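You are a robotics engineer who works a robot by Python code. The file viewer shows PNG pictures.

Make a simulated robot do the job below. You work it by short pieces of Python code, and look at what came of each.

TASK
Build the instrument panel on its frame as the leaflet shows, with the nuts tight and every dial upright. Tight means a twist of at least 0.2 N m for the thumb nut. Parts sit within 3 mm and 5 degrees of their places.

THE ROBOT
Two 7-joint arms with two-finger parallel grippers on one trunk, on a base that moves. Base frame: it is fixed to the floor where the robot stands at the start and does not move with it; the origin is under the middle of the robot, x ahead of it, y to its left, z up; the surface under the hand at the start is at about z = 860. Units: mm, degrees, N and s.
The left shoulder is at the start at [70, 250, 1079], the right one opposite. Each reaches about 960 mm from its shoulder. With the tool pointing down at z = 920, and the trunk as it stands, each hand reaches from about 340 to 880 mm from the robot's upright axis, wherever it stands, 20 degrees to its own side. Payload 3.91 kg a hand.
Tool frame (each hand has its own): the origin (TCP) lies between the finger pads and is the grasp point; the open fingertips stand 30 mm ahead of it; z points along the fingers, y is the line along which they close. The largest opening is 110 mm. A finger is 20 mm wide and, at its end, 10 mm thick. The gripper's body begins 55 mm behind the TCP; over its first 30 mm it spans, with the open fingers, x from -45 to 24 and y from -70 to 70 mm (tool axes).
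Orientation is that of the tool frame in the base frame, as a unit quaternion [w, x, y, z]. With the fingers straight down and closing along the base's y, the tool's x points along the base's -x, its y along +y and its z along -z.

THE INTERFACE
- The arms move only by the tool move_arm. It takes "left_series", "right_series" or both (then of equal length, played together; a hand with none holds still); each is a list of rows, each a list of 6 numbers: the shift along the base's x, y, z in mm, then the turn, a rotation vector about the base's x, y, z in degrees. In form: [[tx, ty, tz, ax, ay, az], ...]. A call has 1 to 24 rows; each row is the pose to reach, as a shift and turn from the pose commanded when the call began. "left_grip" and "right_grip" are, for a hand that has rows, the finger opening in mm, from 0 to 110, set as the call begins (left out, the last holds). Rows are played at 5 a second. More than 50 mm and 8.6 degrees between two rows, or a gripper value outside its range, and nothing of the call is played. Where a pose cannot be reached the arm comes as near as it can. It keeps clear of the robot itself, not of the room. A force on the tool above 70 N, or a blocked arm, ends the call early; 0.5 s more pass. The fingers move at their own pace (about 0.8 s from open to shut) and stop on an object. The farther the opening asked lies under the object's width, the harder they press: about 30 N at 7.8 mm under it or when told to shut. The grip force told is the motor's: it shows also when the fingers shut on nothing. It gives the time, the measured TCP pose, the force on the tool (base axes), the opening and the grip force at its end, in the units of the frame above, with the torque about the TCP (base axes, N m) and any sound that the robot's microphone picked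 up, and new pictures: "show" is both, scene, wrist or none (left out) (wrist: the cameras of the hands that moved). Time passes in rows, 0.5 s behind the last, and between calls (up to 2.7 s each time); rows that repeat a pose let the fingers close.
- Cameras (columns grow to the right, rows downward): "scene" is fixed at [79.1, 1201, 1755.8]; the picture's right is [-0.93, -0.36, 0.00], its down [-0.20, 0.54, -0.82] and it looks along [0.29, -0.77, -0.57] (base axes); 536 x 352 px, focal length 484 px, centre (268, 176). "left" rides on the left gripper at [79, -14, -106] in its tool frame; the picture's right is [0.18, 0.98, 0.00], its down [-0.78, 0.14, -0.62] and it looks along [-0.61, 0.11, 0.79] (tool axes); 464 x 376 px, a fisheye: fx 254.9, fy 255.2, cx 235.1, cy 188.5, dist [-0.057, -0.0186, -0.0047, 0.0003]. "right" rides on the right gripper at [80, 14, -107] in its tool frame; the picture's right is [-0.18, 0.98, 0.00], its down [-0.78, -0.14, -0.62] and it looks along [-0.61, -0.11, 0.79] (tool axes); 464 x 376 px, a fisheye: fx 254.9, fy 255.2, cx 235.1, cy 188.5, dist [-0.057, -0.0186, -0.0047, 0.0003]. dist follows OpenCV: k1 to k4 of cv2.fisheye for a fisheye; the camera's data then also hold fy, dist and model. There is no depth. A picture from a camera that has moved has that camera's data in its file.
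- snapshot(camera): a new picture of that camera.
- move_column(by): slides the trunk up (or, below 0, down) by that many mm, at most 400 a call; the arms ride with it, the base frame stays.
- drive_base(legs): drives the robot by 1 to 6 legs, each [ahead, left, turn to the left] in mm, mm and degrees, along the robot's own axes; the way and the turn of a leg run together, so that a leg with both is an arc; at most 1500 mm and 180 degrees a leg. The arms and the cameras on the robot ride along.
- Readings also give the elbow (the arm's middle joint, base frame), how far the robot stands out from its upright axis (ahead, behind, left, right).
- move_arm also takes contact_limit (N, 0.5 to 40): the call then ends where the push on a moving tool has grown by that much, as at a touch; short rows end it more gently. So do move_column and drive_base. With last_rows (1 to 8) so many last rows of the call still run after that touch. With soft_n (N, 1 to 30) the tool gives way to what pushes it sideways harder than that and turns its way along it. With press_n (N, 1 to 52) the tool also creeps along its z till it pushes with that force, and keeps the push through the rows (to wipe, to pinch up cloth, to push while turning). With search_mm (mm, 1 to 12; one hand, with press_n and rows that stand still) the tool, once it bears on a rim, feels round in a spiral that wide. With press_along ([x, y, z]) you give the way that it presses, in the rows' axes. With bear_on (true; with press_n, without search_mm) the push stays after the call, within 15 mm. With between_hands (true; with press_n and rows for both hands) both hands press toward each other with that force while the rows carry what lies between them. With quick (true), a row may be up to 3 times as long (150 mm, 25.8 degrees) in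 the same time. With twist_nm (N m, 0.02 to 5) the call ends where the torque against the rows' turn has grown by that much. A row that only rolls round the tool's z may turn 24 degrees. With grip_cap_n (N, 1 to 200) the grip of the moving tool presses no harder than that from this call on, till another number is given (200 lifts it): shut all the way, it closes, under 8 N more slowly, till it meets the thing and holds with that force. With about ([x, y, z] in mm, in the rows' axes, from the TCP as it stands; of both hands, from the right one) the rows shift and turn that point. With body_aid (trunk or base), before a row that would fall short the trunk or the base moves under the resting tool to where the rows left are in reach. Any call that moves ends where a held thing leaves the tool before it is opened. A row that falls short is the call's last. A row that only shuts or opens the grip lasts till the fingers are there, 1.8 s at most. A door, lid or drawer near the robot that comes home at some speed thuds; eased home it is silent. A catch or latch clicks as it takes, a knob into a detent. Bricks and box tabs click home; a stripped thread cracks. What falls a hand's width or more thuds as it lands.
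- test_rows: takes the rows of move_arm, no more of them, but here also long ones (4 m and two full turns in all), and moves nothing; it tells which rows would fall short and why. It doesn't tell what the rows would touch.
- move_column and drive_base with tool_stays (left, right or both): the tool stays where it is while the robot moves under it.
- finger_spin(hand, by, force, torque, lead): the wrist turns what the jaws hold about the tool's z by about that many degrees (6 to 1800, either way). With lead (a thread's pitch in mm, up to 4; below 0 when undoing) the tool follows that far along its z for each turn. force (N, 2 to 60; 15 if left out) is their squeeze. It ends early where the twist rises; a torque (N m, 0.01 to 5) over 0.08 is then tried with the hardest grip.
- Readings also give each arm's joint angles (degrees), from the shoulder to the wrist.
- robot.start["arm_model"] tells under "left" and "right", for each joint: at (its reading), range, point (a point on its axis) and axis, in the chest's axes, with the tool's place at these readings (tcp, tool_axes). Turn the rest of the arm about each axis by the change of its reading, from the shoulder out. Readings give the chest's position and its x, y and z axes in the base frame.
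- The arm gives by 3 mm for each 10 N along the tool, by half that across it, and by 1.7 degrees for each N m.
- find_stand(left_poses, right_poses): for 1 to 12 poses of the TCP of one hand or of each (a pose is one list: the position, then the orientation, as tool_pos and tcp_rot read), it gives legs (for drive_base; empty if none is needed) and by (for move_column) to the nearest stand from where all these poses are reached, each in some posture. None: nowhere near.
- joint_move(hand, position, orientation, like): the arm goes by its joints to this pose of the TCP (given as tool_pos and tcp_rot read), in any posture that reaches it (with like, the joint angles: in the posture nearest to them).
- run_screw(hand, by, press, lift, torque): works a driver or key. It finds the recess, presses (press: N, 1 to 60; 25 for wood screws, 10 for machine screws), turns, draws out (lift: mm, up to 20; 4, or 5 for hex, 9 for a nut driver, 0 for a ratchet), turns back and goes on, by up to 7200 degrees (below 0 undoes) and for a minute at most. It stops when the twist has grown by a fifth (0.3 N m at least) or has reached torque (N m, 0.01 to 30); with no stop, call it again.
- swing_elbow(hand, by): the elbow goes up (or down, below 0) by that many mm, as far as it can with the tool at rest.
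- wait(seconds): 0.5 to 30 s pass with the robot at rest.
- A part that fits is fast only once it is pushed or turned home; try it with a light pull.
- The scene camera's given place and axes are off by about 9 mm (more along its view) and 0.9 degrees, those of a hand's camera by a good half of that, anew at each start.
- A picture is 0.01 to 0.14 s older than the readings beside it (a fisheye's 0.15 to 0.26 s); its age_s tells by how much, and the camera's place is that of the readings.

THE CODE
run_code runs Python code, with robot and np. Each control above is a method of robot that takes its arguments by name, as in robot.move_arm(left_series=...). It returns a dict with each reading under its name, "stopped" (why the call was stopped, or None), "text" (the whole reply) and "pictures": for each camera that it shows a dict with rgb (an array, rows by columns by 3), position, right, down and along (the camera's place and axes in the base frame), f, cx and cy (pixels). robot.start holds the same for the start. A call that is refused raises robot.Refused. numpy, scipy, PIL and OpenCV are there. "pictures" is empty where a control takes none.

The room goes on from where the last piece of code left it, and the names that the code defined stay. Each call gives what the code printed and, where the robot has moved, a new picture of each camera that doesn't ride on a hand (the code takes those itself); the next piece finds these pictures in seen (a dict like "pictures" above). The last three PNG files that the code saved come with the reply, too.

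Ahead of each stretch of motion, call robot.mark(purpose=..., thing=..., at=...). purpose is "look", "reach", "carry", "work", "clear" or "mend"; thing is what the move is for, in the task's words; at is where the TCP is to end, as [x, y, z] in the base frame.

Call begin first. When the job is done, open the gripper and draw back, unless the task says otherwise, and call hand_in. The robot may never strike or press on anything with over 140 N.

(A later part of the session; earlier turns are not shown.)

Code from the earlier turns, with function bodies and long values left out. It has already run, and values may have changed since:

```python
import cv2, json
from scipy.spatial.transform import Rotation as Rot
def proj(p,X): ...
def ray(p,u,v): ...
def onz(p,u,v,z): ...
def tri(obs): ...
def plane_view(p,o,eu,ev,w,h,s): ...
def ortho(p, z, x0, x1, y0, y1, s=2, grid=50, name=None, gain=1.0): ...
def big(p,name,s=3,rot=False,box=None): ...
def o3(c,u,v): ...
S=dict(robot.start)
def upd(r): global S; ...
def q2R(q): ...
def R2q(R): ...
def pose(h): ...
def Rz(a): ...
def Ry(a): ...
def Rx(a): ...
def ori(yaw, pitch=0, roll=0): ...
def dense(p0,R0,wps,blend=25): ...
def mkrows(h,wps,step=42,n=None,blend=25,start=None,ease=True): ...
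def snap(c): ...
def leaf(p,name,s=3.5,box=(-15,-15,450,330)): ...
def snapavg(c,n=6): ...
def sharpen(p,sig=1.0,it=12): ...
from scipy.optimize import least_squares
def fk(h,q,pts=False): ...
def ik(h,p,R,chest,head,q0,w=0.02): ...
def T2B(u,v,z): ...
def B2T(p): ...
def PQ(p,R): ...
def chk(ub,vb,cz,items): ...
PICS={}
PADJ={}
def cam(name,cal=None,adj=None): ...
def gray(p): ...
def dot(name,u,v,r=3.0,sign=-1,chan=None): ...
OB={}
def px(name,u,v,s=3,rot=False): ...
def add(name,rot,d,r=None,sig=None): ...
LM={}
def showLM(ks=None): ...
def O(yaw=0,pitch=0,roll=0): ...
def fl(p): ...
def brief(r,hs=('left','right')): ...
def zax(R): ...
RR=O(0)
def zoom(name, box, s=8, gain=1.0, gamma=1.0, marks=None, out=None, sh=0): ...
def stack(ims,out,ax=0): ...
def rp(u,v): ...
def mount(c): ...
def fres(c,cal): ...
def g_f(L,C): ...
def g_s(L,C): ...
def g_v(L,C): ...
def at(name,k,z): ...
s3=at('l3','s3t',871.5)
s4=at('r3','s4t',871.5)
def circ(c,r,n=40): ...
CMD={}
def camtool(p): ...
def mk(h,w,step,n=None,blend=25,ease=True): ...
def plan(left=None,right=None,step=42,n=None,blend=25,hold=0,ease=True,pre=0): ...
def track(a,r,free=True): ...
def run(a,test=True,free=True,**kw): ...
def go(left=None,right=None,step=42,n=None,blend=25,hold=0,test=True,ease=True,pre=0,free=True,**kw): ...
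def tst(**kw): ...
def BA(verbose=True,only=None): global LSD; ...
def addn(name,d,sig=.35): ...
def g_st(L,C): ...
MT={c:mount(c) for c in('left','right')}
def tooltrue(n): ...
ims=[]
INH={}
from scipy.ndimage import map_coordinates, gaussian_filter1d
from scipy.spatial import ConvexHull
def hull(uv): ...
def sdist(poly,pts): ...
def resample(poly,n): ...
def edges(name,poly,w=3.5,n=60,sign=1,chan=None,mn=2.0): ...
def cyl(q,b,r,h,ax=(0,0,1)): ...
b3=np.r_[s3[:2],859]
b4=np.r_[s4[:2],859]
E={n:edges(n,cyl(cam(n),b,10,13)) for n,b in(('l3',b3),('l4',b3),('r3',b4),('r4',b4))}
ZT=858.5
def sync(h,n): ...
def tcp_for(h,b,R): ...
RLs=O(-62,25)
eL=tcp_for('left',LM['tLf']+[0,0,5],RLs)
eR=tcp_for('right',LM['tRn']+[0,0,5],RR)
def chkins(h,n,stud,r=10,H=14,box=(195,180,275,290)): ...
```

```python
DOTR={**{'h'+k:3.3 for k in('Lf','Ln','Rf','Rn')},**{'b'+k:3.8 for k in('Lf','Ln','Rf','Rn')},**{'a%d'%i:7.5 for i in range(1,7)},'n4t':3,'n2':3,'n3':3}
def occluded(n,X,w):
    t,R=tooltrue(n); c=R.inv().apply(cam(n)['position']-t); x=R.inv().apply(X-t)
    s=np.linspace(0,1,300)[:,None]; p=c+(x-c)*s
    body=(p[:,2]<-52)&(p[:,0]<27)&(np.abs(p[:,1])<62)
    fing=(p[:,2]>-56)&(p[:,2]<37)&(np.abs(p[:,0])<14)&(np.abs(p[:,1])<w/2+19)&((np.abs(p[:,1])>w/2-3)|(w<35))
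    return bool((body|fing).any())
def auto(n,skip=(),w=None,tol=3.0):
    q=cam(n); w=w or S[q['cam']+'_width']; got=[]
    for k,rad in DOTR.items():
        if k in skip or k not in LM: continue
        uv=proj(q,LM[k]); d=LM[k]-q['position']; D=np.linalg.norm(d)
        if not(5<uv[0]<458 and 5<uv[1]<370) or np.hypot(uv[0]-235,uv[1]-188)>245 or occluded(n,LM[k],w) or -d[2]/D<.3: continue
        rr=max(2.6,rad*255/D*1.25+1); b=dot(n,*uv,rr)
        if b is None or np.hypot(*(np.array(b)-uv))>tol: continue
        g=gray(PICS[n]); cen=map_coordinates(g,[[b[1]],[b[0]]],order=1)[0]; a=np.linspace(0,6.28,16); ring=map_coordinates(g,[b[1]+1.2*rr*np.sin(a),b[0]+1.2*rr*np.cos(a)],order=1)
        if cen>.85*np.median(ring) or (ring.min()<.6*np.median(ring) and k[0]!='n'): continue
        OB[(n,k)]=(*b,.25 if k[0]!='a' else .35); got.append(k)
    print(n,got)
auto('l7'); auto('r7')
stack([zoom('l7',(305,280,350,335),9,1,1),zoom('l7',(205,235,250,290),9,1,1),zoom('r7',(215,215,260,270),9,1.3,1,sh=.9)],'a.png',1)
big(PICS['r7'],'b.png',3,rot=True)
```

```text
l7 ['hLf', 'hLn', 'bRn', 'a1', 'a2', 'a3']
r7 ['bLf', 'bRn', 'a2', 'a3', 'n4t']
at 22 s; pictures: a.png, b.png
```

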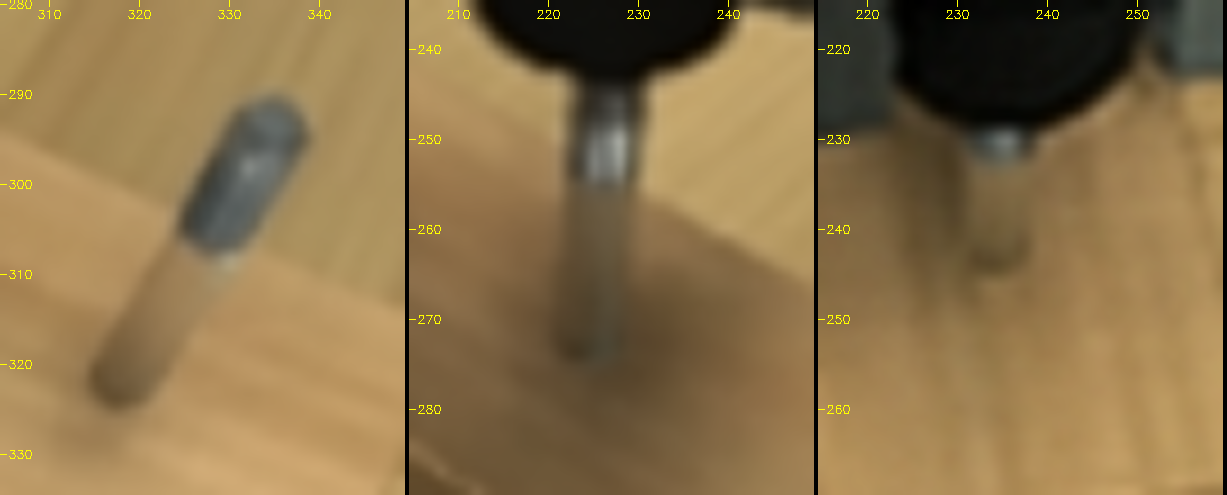

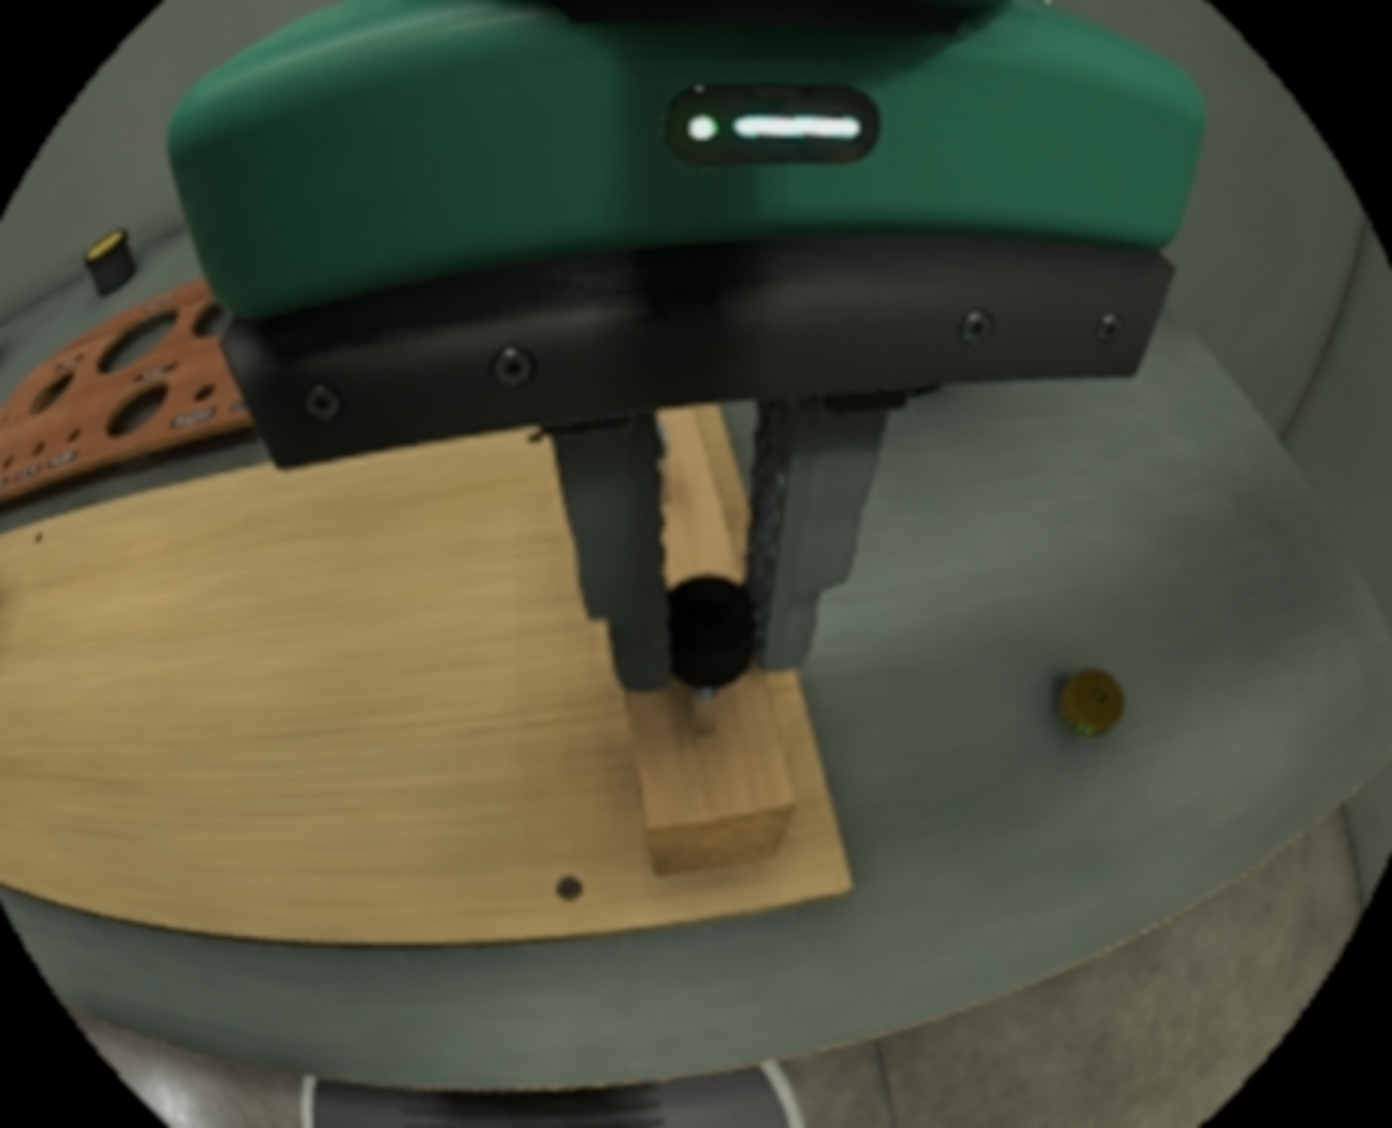

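```python
PSIG=np.array([.7,.7,.7,.06,.06,.06])
addn('l7',dict(tLn=(334.9,293.3),fLn=(317.8,322.3),fLf=(224.3,273.0)),.35)
addn('r7',dict(fRn=(234.4,241.9)),.35)
add('l7',True,dict(cTL=(351,811),s2=(375,448),s1=(403,462),pBL=(130,836)))
add('l7',True,dict(bRf=(888,507)),3,.3)
add('r7',True,dict(cBR=(853,888)))
MT={c:mount(c) for c in('left','right')}
BA(only=['l6','l7','r6','r7']); showLM(['tLf','tLn','tRf','tRn','s1t','s2t'])
for h,n in(('left','l5'),('right','r5')):
    uv=rp(227.8,216.1) if h=='left' else rp(236.0,204.3)
    m=cam(MT[h]); d=ray(m,*uv); ax=INH[h][1]; top=INH[h][0]+13.8*ax
    c=m['position']+d*((top-m['position'])@ax)/(d@ax); INH[h]=(c-13.8*ax,ax); print(INH[h])
stack([chkins('left','l7','tLf'),chkins('right','r7','tRn')],'a.png',1)
```

```text
left [-0.18, 0.23, -11.48, -0.6, 0.04, 0.31] sd [0.13, 0.25, 0.49, 0.06, 0.06, 0.05]
right [2.59, -4.71, -2.97, -0.19, 0.64, -0.2] sd [0.13, 0.28, 0.47, 0.09, 0.06, 0.05]
scene [3.31, 4.29, 5.12, 0.13, -0.28, 0.47] sd [2.66, 2.94, 2.61, 0.11, 0.1, 0.09]
l6 23 rms 7.66 worst a6 36.70 [-0.67, 0.47, 0.41, -0.01, -0.0, -0.01]
l7 14 rms 0.32 worst s2 0.66 [1.27, 0.38, -0.59, 0.01, 0.0, 0.1]
r6 11 rms 0.34 worst cBR 0.67 [-0.58, 0.0, -0.4, -0.01, 0.02, -0.02]
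r7 7 rms 0.18 worst a2 0.32 [1.25, 0.27, 0.11, -0.0, -0.01, 0.04]
tLf [357.6 268.  951.5] [0.4 0.4 0.6]
tLn [277.8 268.6 951.5] [0.4 0.4 0.6]
tRf [ 354.2 -142.7  951.5] [0.5 0.5 0.6]
tRn [ 274.5 -142.1  951.5] [0.4 0.5 0.6]
s1t [763.2  85.2 870.9] [0.7 0.9 1.5]
s2t [811.3  83.  871.6] [0.9 0.8 1.1]
(array([ 8.1,  0.3, 34.1]), array([-0.4, -0. , -0.9]))
(array([-0.3, -0.7, 34.2]), array([ 0.,  0., -1.]))
left bottom-stud [ 1.2 -0.1  5.4]
right bottom-stud [ 0.8 -0.3  4.4]
at 22 s; pictures: a.png
```

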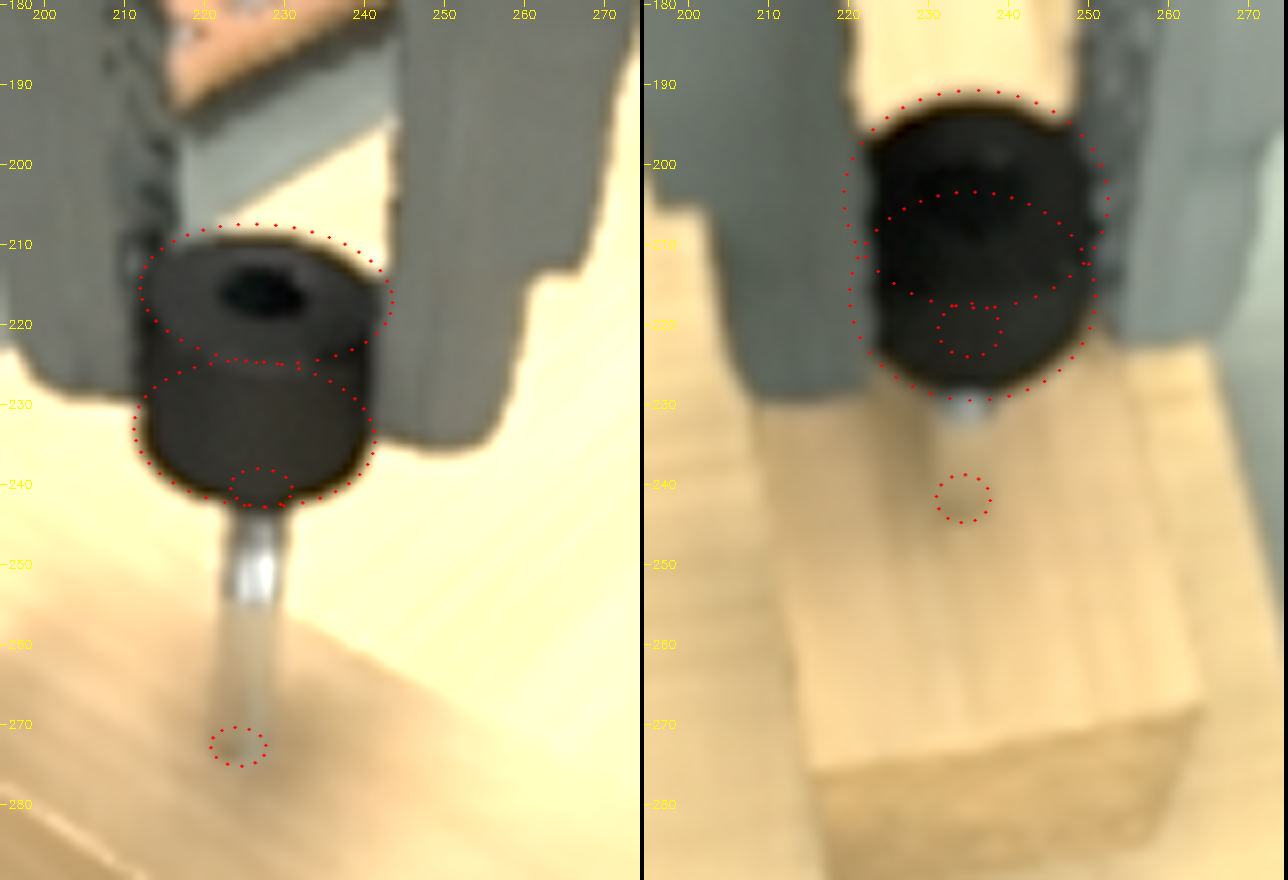

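```python
OB[('l6','a4')]=OB.pop(('l6','a6')); BA(only=['l6'])
def off(h,n,stud):
    t,R=tooltrue(n); return t+R.apply(INH[h][0])-LM[stud]
dL=off('left','l7','tLf'); dR=off('right','r7','tRn'); print(B2T(dL),B2T(dR))
sync('left','l7'); sync('right','r7')
def downrows(d,depth,steps=(1,4,8,13,18,23,28,32)):
    zs=[s for s in steps if s<depth-1]+[depth]
    return [[-d[0],-d[1],-z,0,0,0] for z in zs]
rl=downrows(dL,dL[2]+32.5); rr=downrows(dR,dR[2]+32.5)
r=run(dict(left_series=[fl(x) for x in rl],right_series=[fl(x) for x in rr]),contact_limit=7)
PICS['l8']=snapavg('left'); PICS['r8']=snapavg('right')
stack([chkins('left','l8','tLf'),chkins('right','r8','tRn')],'a.png',1)
```

```text
left [-0.18, 0.28, -11.5, -0.58, 0.04, 0.31] sd [0.13, 0.25, 0.49, 0.06, 0.06, 0.05]
right [2.57, -4.67, -2.99, -0.18, 0.65, -0.2] sd [0.13, 0.28, 0.47, 0.09, 0.06, 0.05]
scene [3.21, 4.66, 5.49, 0.14, -0.27, 0.48] sd [2.66, 2.94, 2.61, 0.11, 0.1, 0.09]
l6 23 rms 0.35 worst pBL 0.85 [-0.61, 0.44, 0.35, -0.01, 0.0, 0.0]
[ 1.3 -0.1  5.4] [ 0.8 -0.3  4.4]
t 23.1 stopped: stopped in row 4 (left hand): the force on the tool changed by as much as was asked; the commanded pose now lies on the row's line, as far along as the tool got
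  left T [354.9 271.9 987.5] z [0.2, -0.376, -0.905] yaw -62.0 F [ 2.1 -0.9 -0.2] Tq [-0.07, -0.06, -0.03] w 18.1 g 29.8 J [55, 67, -116, 137, -161, 44, -148]
  right T [ 274.5 -141.6  984.9] z [0.004, -0.003, -1.0] yaw -0.1 F [1.  0.1 0.9] Tq [-0.0, 0.01, -0.01] w 17.6 g 29.5 J [51, 52, -117, 143, -152, 80, -77]
  !! ["stopped in row 4 (left hand): the force on the tool changed by as much as was asked; the commanded pose now lies on the row's line, as far along as the tool got"]
    left meas-cmd [ 0.9 -2.3 34.3] [-0.15, -0.09, -0.16]
    right meas-cmd [ 0.5 -0.3 31.8] [-0.03, 0.07, 0.06]
left bottom-stud [ 0.2 -1.4  1.1]
right bottom-stud [ 0.7 -0.1  0.1]
at 23 s; pictures: scene, a.png
```

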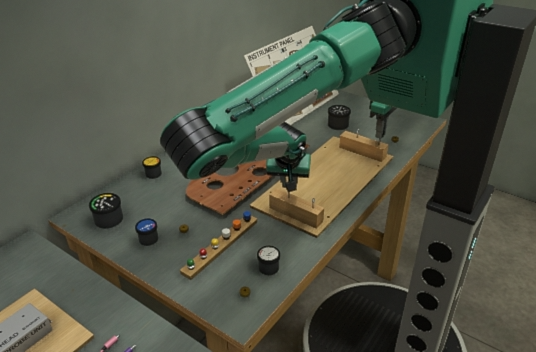

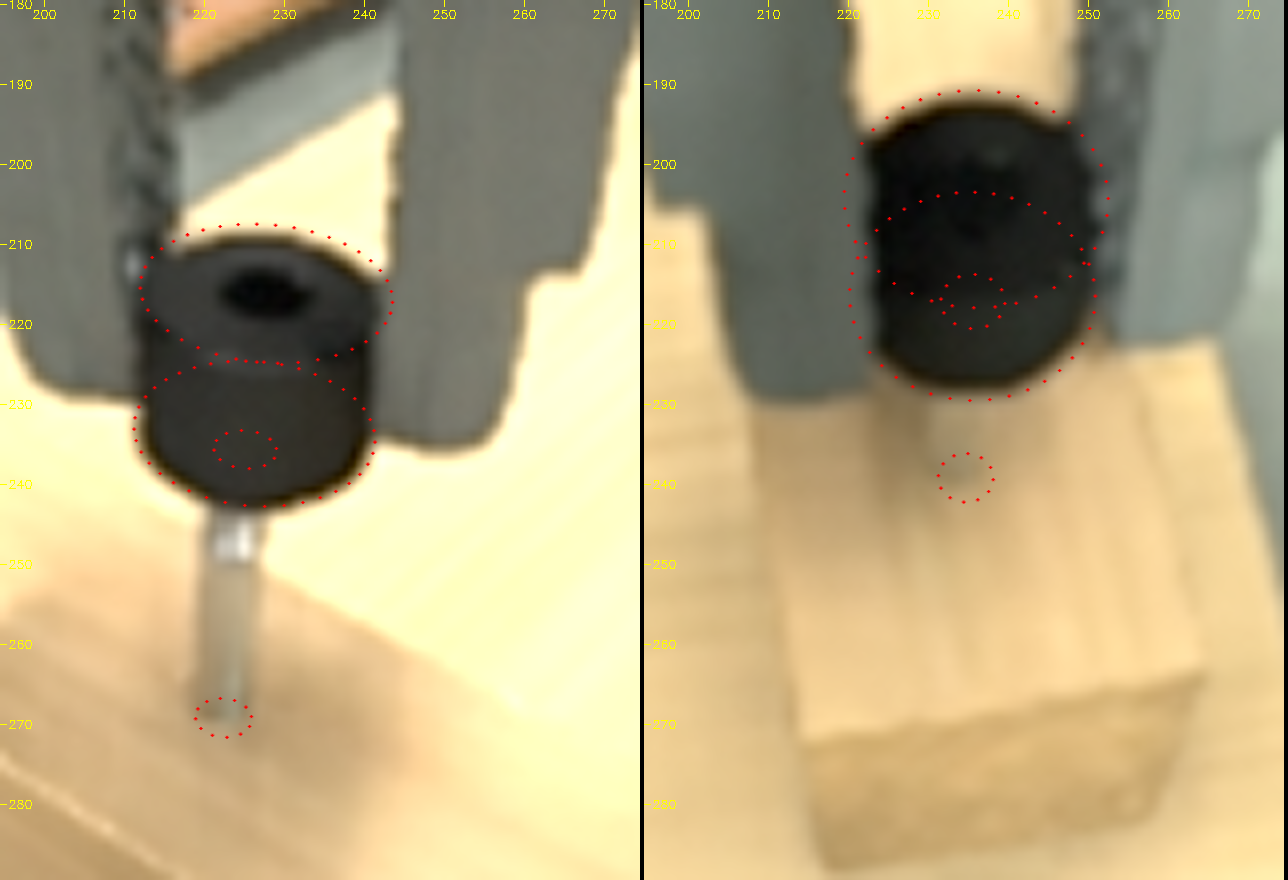

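```python
def transfer(n0,n1,ks,r=7,sig=.35,search=5):
    # carry picks from picture n0 to a nearby picture n1 by patch matching
    g0=gray(PICS[n0]).astype(np.float32); g1=gray(PICS[n1]).astype(np.float32); got=[]
    for k in ks:
        if (n0,k) not in OB or k not in LM: continue
        a=OB[(n0,k)]; b=proj(cam(n1),LM[k])
        if not(r+search<b[0]<463-r-search and r+search<b[1]<375-r-search): continue
        T=cv2.getRectSubPix(g0,(2*r+1,2*r+1),(float(a[0]),float(a[1]))); I=cv2.getRectSubPix(g1,(2*(r+search)+1,)*2,(float(b[0]),float(b[1])))
        T=cv2.resize(T,None,fx=6,fy=6,interpolation=cv2.INTER_CUBIC); I=cv2.resize(I,None,fx=6,fy=6,interpolation=cv2.INTER_CUBIC)
        m=cv2.matchTemplate(I,T,cv2.TM_CCOEFF_NORMED); _,mx,_,loc=cv2.minMaxLoc(m)
        if mx>.85: OB[(n1,k)]=(b[0]+loc[0]/6-search,b[1]+loc[1]/6-search,max(sig,a[2])); got.append(k)
    print(n1,'transferred',got)
auto('l8',tol=4); auto('r8',tol=4)
transfer('l7','l8',['tLn','fLn','fLf','cTL','pBL','bRf'],r=5); transfer('r7','r8',['fRn','cBR'],r=5)
BA(only=['l7','l8','r7','r8'])
print(B2T(off('left','l8','tLf')),B2T(off('right','r8','tRn')))
stack([chkins('left','l8','tLf'),chkins('right','r8','tRn')],'a.png',1)
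```

```text
l8 ['hLf', 'hLn', 'bRn', 'a1', 'a2', 'a3']
r8 ['bLf', 'bRn', 'a2', 'a3', 'n4t']
l8 transferred ['tLn', 'fLn', 'fLf', 'cTL', 'pBL', 'bRf']
r8 transferred ['fRn', 'cBR']
left [-0.16, 0.3, -11.46, -0.57, 0.03, 0.3] sd [0.12, 0.24, 0.47, 0.06, 0.06, 0.04]
right [2.56, -4.65, -2.95, -0.17, 0.65, -0.21] sd [0.12, 0.27, 0.46, 0.09, 0.06, 0.05]
scene [3.03, 4.44, 6.82, 0.15, -0.26, 0.47] sd [2.63, 2.92, 2.56, 0.11, 0.1, 0.09]
l7 14 rms 0.30 worst s2 0.69 [1.51, 0.15, -0.42, -0.01, -0.01, 0.1]
l8 12 rms 0.18 worst a2 0.35 [-0.49, 0.4, -0.42, 0.02, 0.03, 0.01]
r7 7 rms 0.17 worst a2 0.33 [1.56, 0.35, 0.4, -0.01, -0.01, 0.03]
r8 7 rms 0.19 worst fRn 0.31 [-1.06, -0.09, -1.03, 0.01, 0.01, 0.03]
[-0.6 -1.   0.4] [-0.6 -0.7 -1.2]
left bottom-stud [-0.6 -1.   0.4]
right bottom-stud [-0.6 -0.7 -1.2]
at 23 s; pictures: a.png
```

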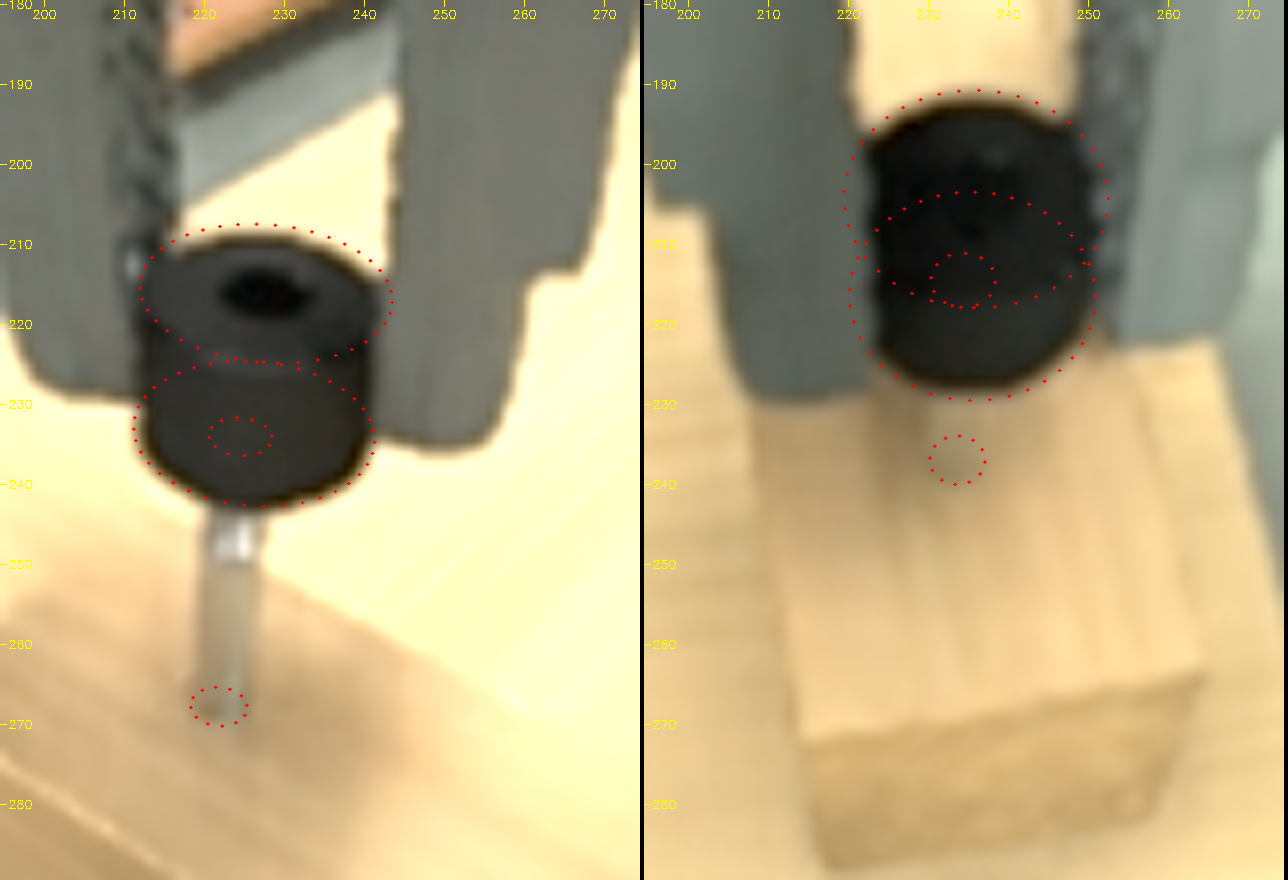

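```python
dL=off('left','l8','tLf'); dR=off('right','r8','tRn')
sync('left','l8'); sync('right','r8')
dL=dL+T2B(-.2,.2,0)
st=(-.3,1.5,4,8,13,18,23,28)
rl=downrows(dL,dL[2]+32.5,st); rr=downrows(dR,dR[2]+33,st)
r=run(dict(left_series=[fl(x) for x in rl],right_series=[fl(x) for x in rr]),contact_limit=7)
PICS['l9']=snapavg('left'); PICS['r9']=snapavg('right')
stack([chkins('left','l9','tLf'),chkins('right','r9','tRn')],'a.png',1)
```

```text
t 24.5 stopped: stopped in row 4 (left hand): the force on the tool changed by as much as was asked; the commanded pose now lies on the row's line, as far along as the tool got
  left T [355.1 273.7 987.8] z [0.198, -0.376, -0.905] yaw -62.1 F [0.8 0.4 1.4] Tq [-0.04, -0.01, 0.0] w 18.1 g 30.0 J [55, 68, -116, 137, -160, 44, -148]
  right T [ 273.9 -141.1  983. ] z [0.009, -0.005, -1.0] yaw -0.1 F [-0.5 -0.3  0.4] Tq [-0.02, -0.01, -0.01] w 17.6 g 28.8 J [51, 52, -117, 142, -152, 80, -77]
  !! ["stopped in row 4 (left hand): the force on the tool changed by as much as was asked; the commanded pose now lies on the row's line, as far along as the tool got"]
    left meas-cmd [ 0.7 -0.3 34.2] [-0.03, 0.03, -0.16]
    right meas-cmd [-0.5 -0.1 30.1] [-0.06, -0.14, 0.07]
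left bottom-stud [-0.4 -0.1  0.4]
right bottom-stud [-0.2  0.2 -3.4]
at 24 s; pictures: scene, a.png
```

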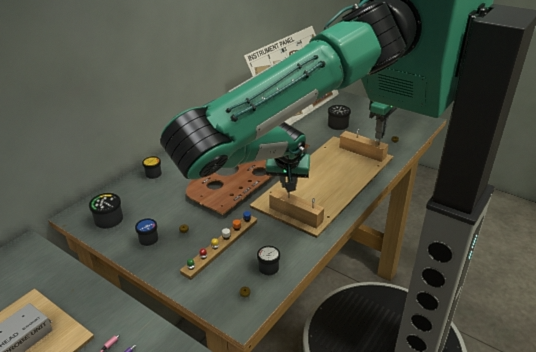

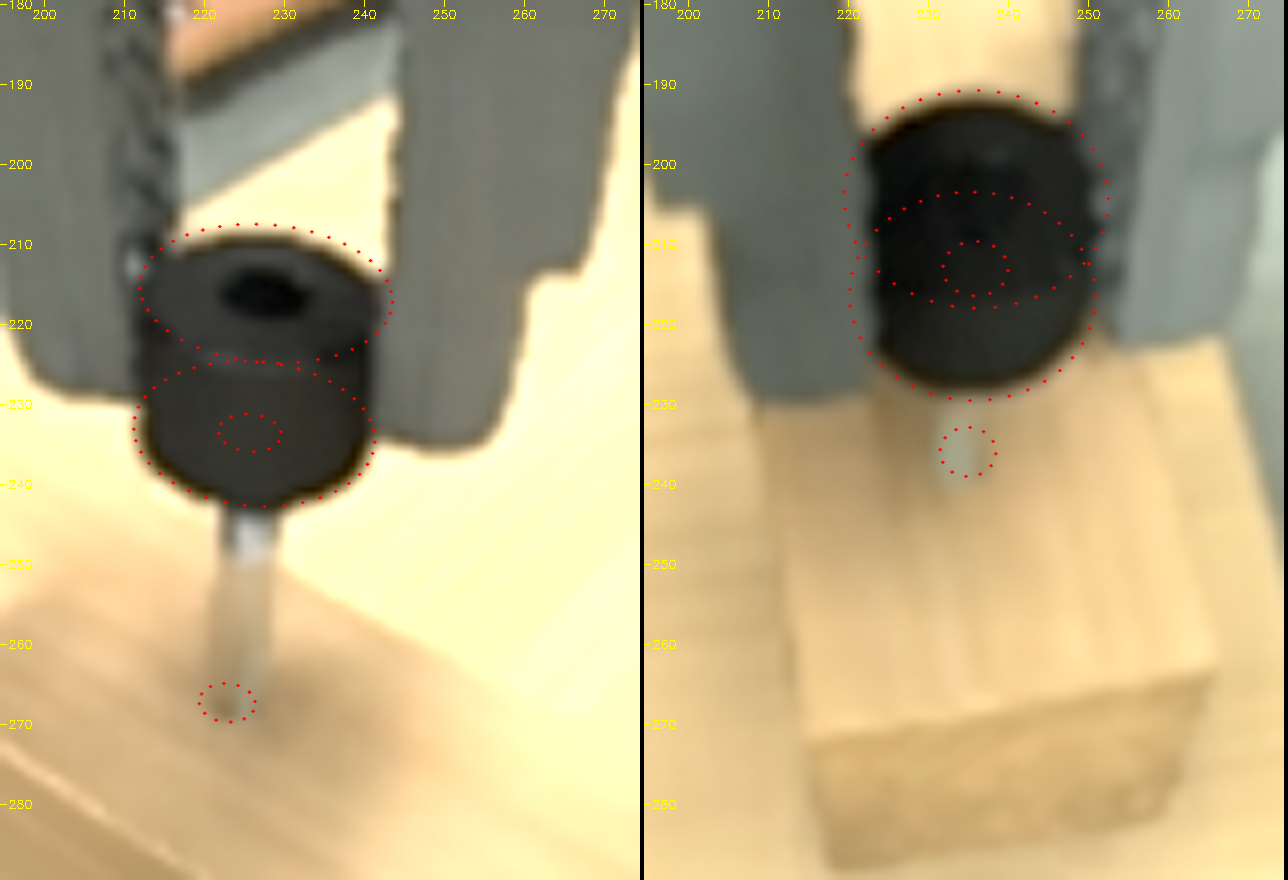

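```python
def fix(n,n0=None,ks=(),skip=(),tol=4):
    auto(n,skip,tol=tol)
    if n0: transfer(n0,n,ks,r=5)
fix('l9','l8',['tLn','fLn','fLf','cTL','pBL','bRf']); fix('r9','r8',['cBR']); BA(False)
print(B2T(off('left','l9','tLf')),B2T(off('right','r9','tRn')),PADJ['l9'],PADJ['r9'])
r=run(dict(left_series=[[0.]*6]*2),press_n=8,search_mm=3,press_along=[0,0,-1],free=False)
PICS['l10']=snapavg('left')
fix('l10','l9',['tLn','cTL','pBL','bRf']); BA(False)
chkins('left','l10','tLf'); zoom('l10',(180,170,290,290),7,1.8,.7,out='a.png');
```

```text
l9 ['hLf', 'hLn', 'bRn', 'a1', 'a2', 'a3']
l9 transferred ['tLn', 'fLn', 'fLf', 'cTL', 'pBL', 'bRf']
r9 ['bLf', 'bRn', 'a2', 'a3', 'n4t']
r9 transferred ['cBR']
[0.1 0.2 0.4] [ 0.  -0.1 -3.2] [0.4 0.1 0.  0.  0.  0. ] [ 0.1 -0.2  0.2 -0.   0.   0. ]
t 33.4 stopped: stopped in row 2 (left hand): it sank and bears again, or is held from two sides; the commanded pose is now the measured one
  left T [354.6 271.  956.1] z [0.195, -0.364, -0.911] yaw -62.0 F [0.6 0.1 0.2] Tq [0.01, 0.0, 0.0] w 18.1 g 29.9 J [51, 64, -115, 133, -163, 43, -146]
  !! ['the left tool went since the first touch: [0.4, -3.4, -31.7]', 'stopped in row 2 (left hand): it sank and bears again, or is held from two sides; the commanded pose is now the measured one']
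    left meas-cmd [ -0.4  -2.7 -31.7] [0.7, 0.25, -0.08]
l10 ['hLf', 'hLn', 'bRn', 'a1', 'a2', 'a3']
l10 transferred ['tLn', 'cTL', 'pBL']
left bottom-stud [  1.   -2.3 -31.7]
at 33 s; pictures: scene, a.png
```

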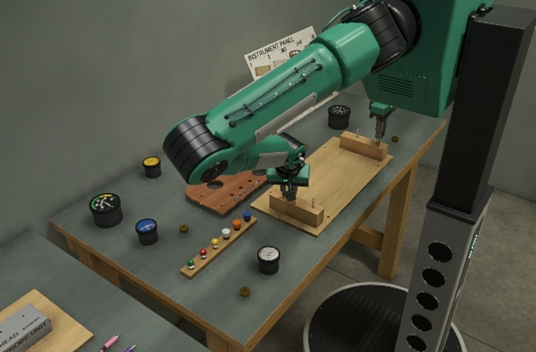

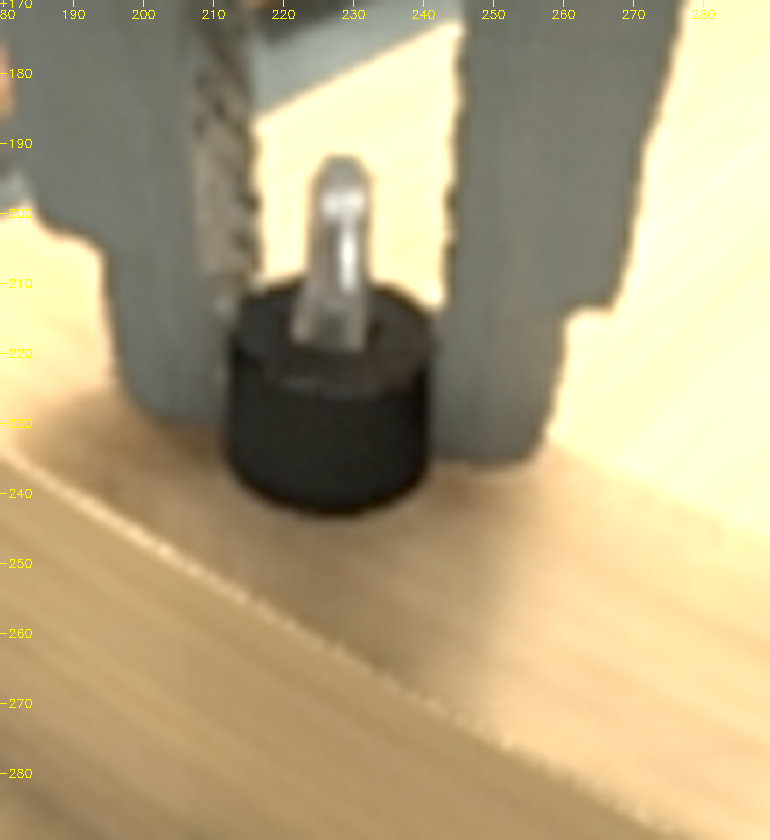

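```python
stack([chkins('left','l10','tLf',box=(195,180,265,255)),zoom('l10',(0,120,464,376),2,1.2,.9,[proj(cam('l10'),LM[k]) for k in LM if ('l10',k) in OB])],'a.png',1)
print(PADJ['l10'], {k:np.round(proj(cam('l10'),LM[k])-OB[('l10',k)][:2],2).tolist() for k in LM if ('l10',k) in OB})
print(np.array(rp(*proj(cam('l10'),LM['tLf']))))
```

```text
left bottom-stud [  1.   -2.3 -31.7]
[-0.1  0.8 -0.4 -0.  -0.1  0. ] {'hLf': [0.06, -0.02], 'hLn': [-0.05, 0.09], 'a1': [-0.14, 0.08], 'a2': [0.06, 0.09], 'a3': [0.18, 0.0], 'cTL': [-0.11, 0.22], 'pBL': [0.23, 0.16], 'bRn': [0.2, 0.05], 'tLn': [-0.15, -0.35]}
[228.7 193.2]
at 33 s; pictures: a.png
```

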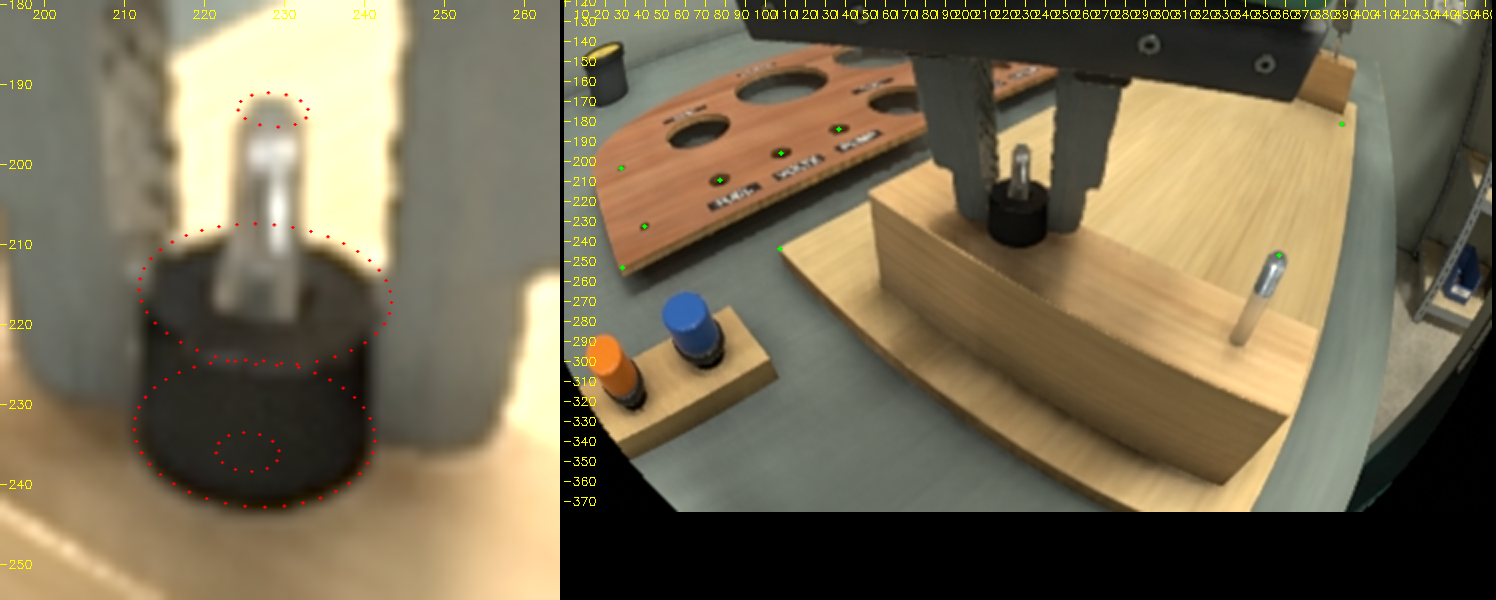

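```python
sync('right','r9'); dR=off('right','r9','tRn')
robot.mark(purpose='carry',thing='spacers',at=fl(T2B(274,-142,954)))
rr=downrows(dR,dR[2]+35,(3,8,13,18,23,27,29.5))
r=run(dict(right_series=[fl(x) for x in rr]),contact_limit=5)
PICS['r10']=snapavg('right'); fix('r10','r9',['cBR']); BA(False)
stack([chkins('right','r10','tRn',box=(195,160,275,250))],'a.png',1); print(PADJ['r10'])
```

```text
t 35.6 stopped: stopped in row 8 (right hand): the force on the tool changed by as much as was asked; the commanded pose now lies on the row's line, as far along as the tool got
  right T [ 274.6 -140.7  953.5] z [0.004, -0.003, -1.0] yaw -0.2 F [-0.2 -0.3  1.6] Tq [-0.01, 0.04, -0.02] w 17.6 g 28.8 J [49, 51, -118, 138, -154, 77, -77]
  !! ["stopped in row 8 (right hand): the force on the tool changed by as much as was asked; the commanded pose now lies on the row's line, as far along as the tool got"]
    right meas-cmd [0.4 0.2 2.4] [0.03, 0.03, 0.0]
r10 ['bRn', 'a3', 'n4t']
r10 transferred ['cBR']
right bottom-stud [ -0.2  -0.3 -31.8]
[ 0.2 -0.4 -0.5 -0.   0.   0. ]
at 36 s; pictures: scene, a.png
```

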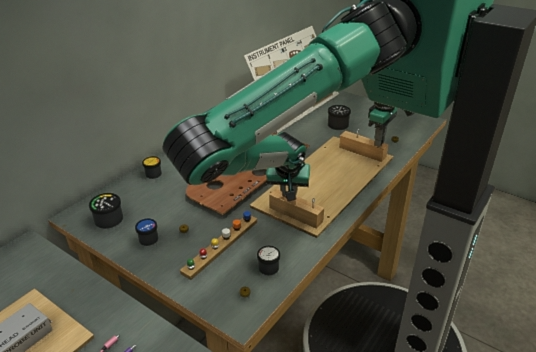

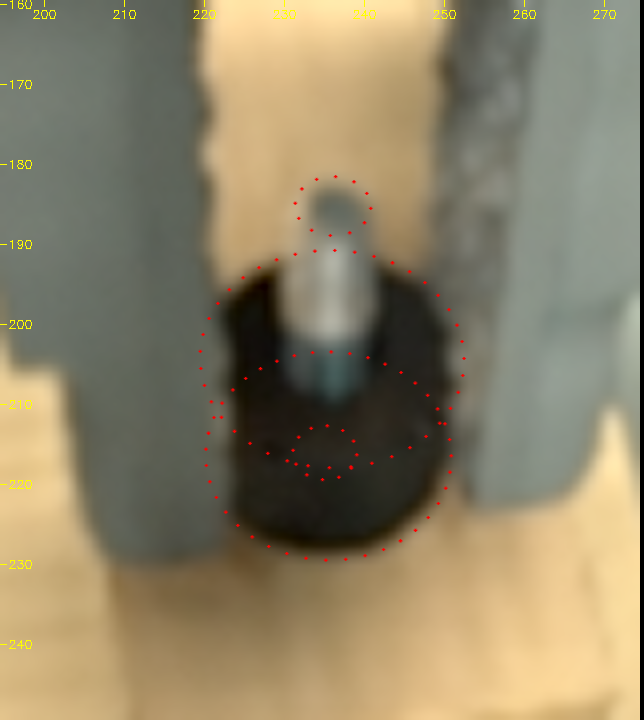

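```python
sync('left','l10'); sync('right','r10')
RL=O(-15,0); RR=O(22,15)
gL=np.r_[LM['s1t'][:2],892]
pl=CMD['left'][0]; pr=CMD['right'][0]
wl=[(pl+T2B(0,0,45),CMD['left'][1]),(T2B(430,250,1010),O(-50,18)),(gL+T2B(0,0,60),RL)]
wr=[(pr+T2B(0,0,42),CMD['right'][1]),(T2B(330,-142,1005),O(3,2)),(T2B(470,-130,1010),O(15,10))]
tst(left=wl+[(gL,RL)]); 
gR=np.r_[LM['s2t'][:2],864.5]+Rz(22).apply(T2B(3,0,0))-zax(RR)*30
tst(right=wr+[(gR-zax(RR)*60,RR),(gR,RR)])
robot.mark(purpose='clear',thing='spacers',at=fl(pl+[0,0,45]))
r=run(dict(left_series=[[0.]*6],right_series=[[0.]*6]),left_grip=42,right_grip=42)
robot.mark(purpose='reach',thing='spacers',at=fl(gL))
r=go(left=wl,right=wr,blend=20)
PICS['l11']=snapavg('left'); PICS['r11']=snapavg('right'); PICS['s11']=snapavg('scene')
big(PICS['l11'],'b.png',3,rot=True); big(PICS['r11'],'c.png',3,rot=True); zoom('s11',(250,115,400,240),8,out='a.png');
```

```text
15 every row is in reach
17 every row is in reach
t 36.2 stopped: None
  left T [354.8 270.5 956.6] z [0.197, -0.365, -0.91] yaw -62.0 F [ 0.3 -0.1 -0.7] Tq [-0.02, 0.0, 0.04] w 41.7 g 0.1 J [51, 64, -115, 133, -163, 43, -146]
  right T [ 274.4 -140.7  953.5] z [0.004, -0.003, -1.0] yaw -0.2 F [-0.2 -0.7  1. ] Tq [-0.01, -0.01, -0.03] w 41.7 g 0.1 J [49, 51, -118, 138, -154, 77, -77]
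    left meas-cmd [-0.3 -0.9  1.9] [-0.03, 0.09, 0.11]
    right meas-cmd [ 0.4  0.5 -0.8] [-0.03, 0.08, -0.06]
t 39.4 stopped: None
  left T [763.5  85.3 952.7] z [-0.002, 0.002, -1.0] yaw -15.0 F [0.4 0.5 0.1] Tq [0.05, 0.01, 0.01] w 41.7 g 0.0 J [67, 6, -94, 50, -104, 71, -147]
  right T [ 469.4 -130.2 1008.7] z [0.165, 0.048, -0.985] yaw 15.0 F [0.1 1.1 0.3] Tq [-0.01, 0.02, -0.01] w 41.7 g 0.1 J [68, 51, -109, 128, -135, 69, -106]
    left meas-cmd [0.7 0.3 0.7] [0.11, 0.11, -0.02]
    right meas-cmd [-0.6 -0.2 -1.3] [0.19, 0.18, 0.02]
at 39 s; pictures: scene, b.png, c.png, a.png
```

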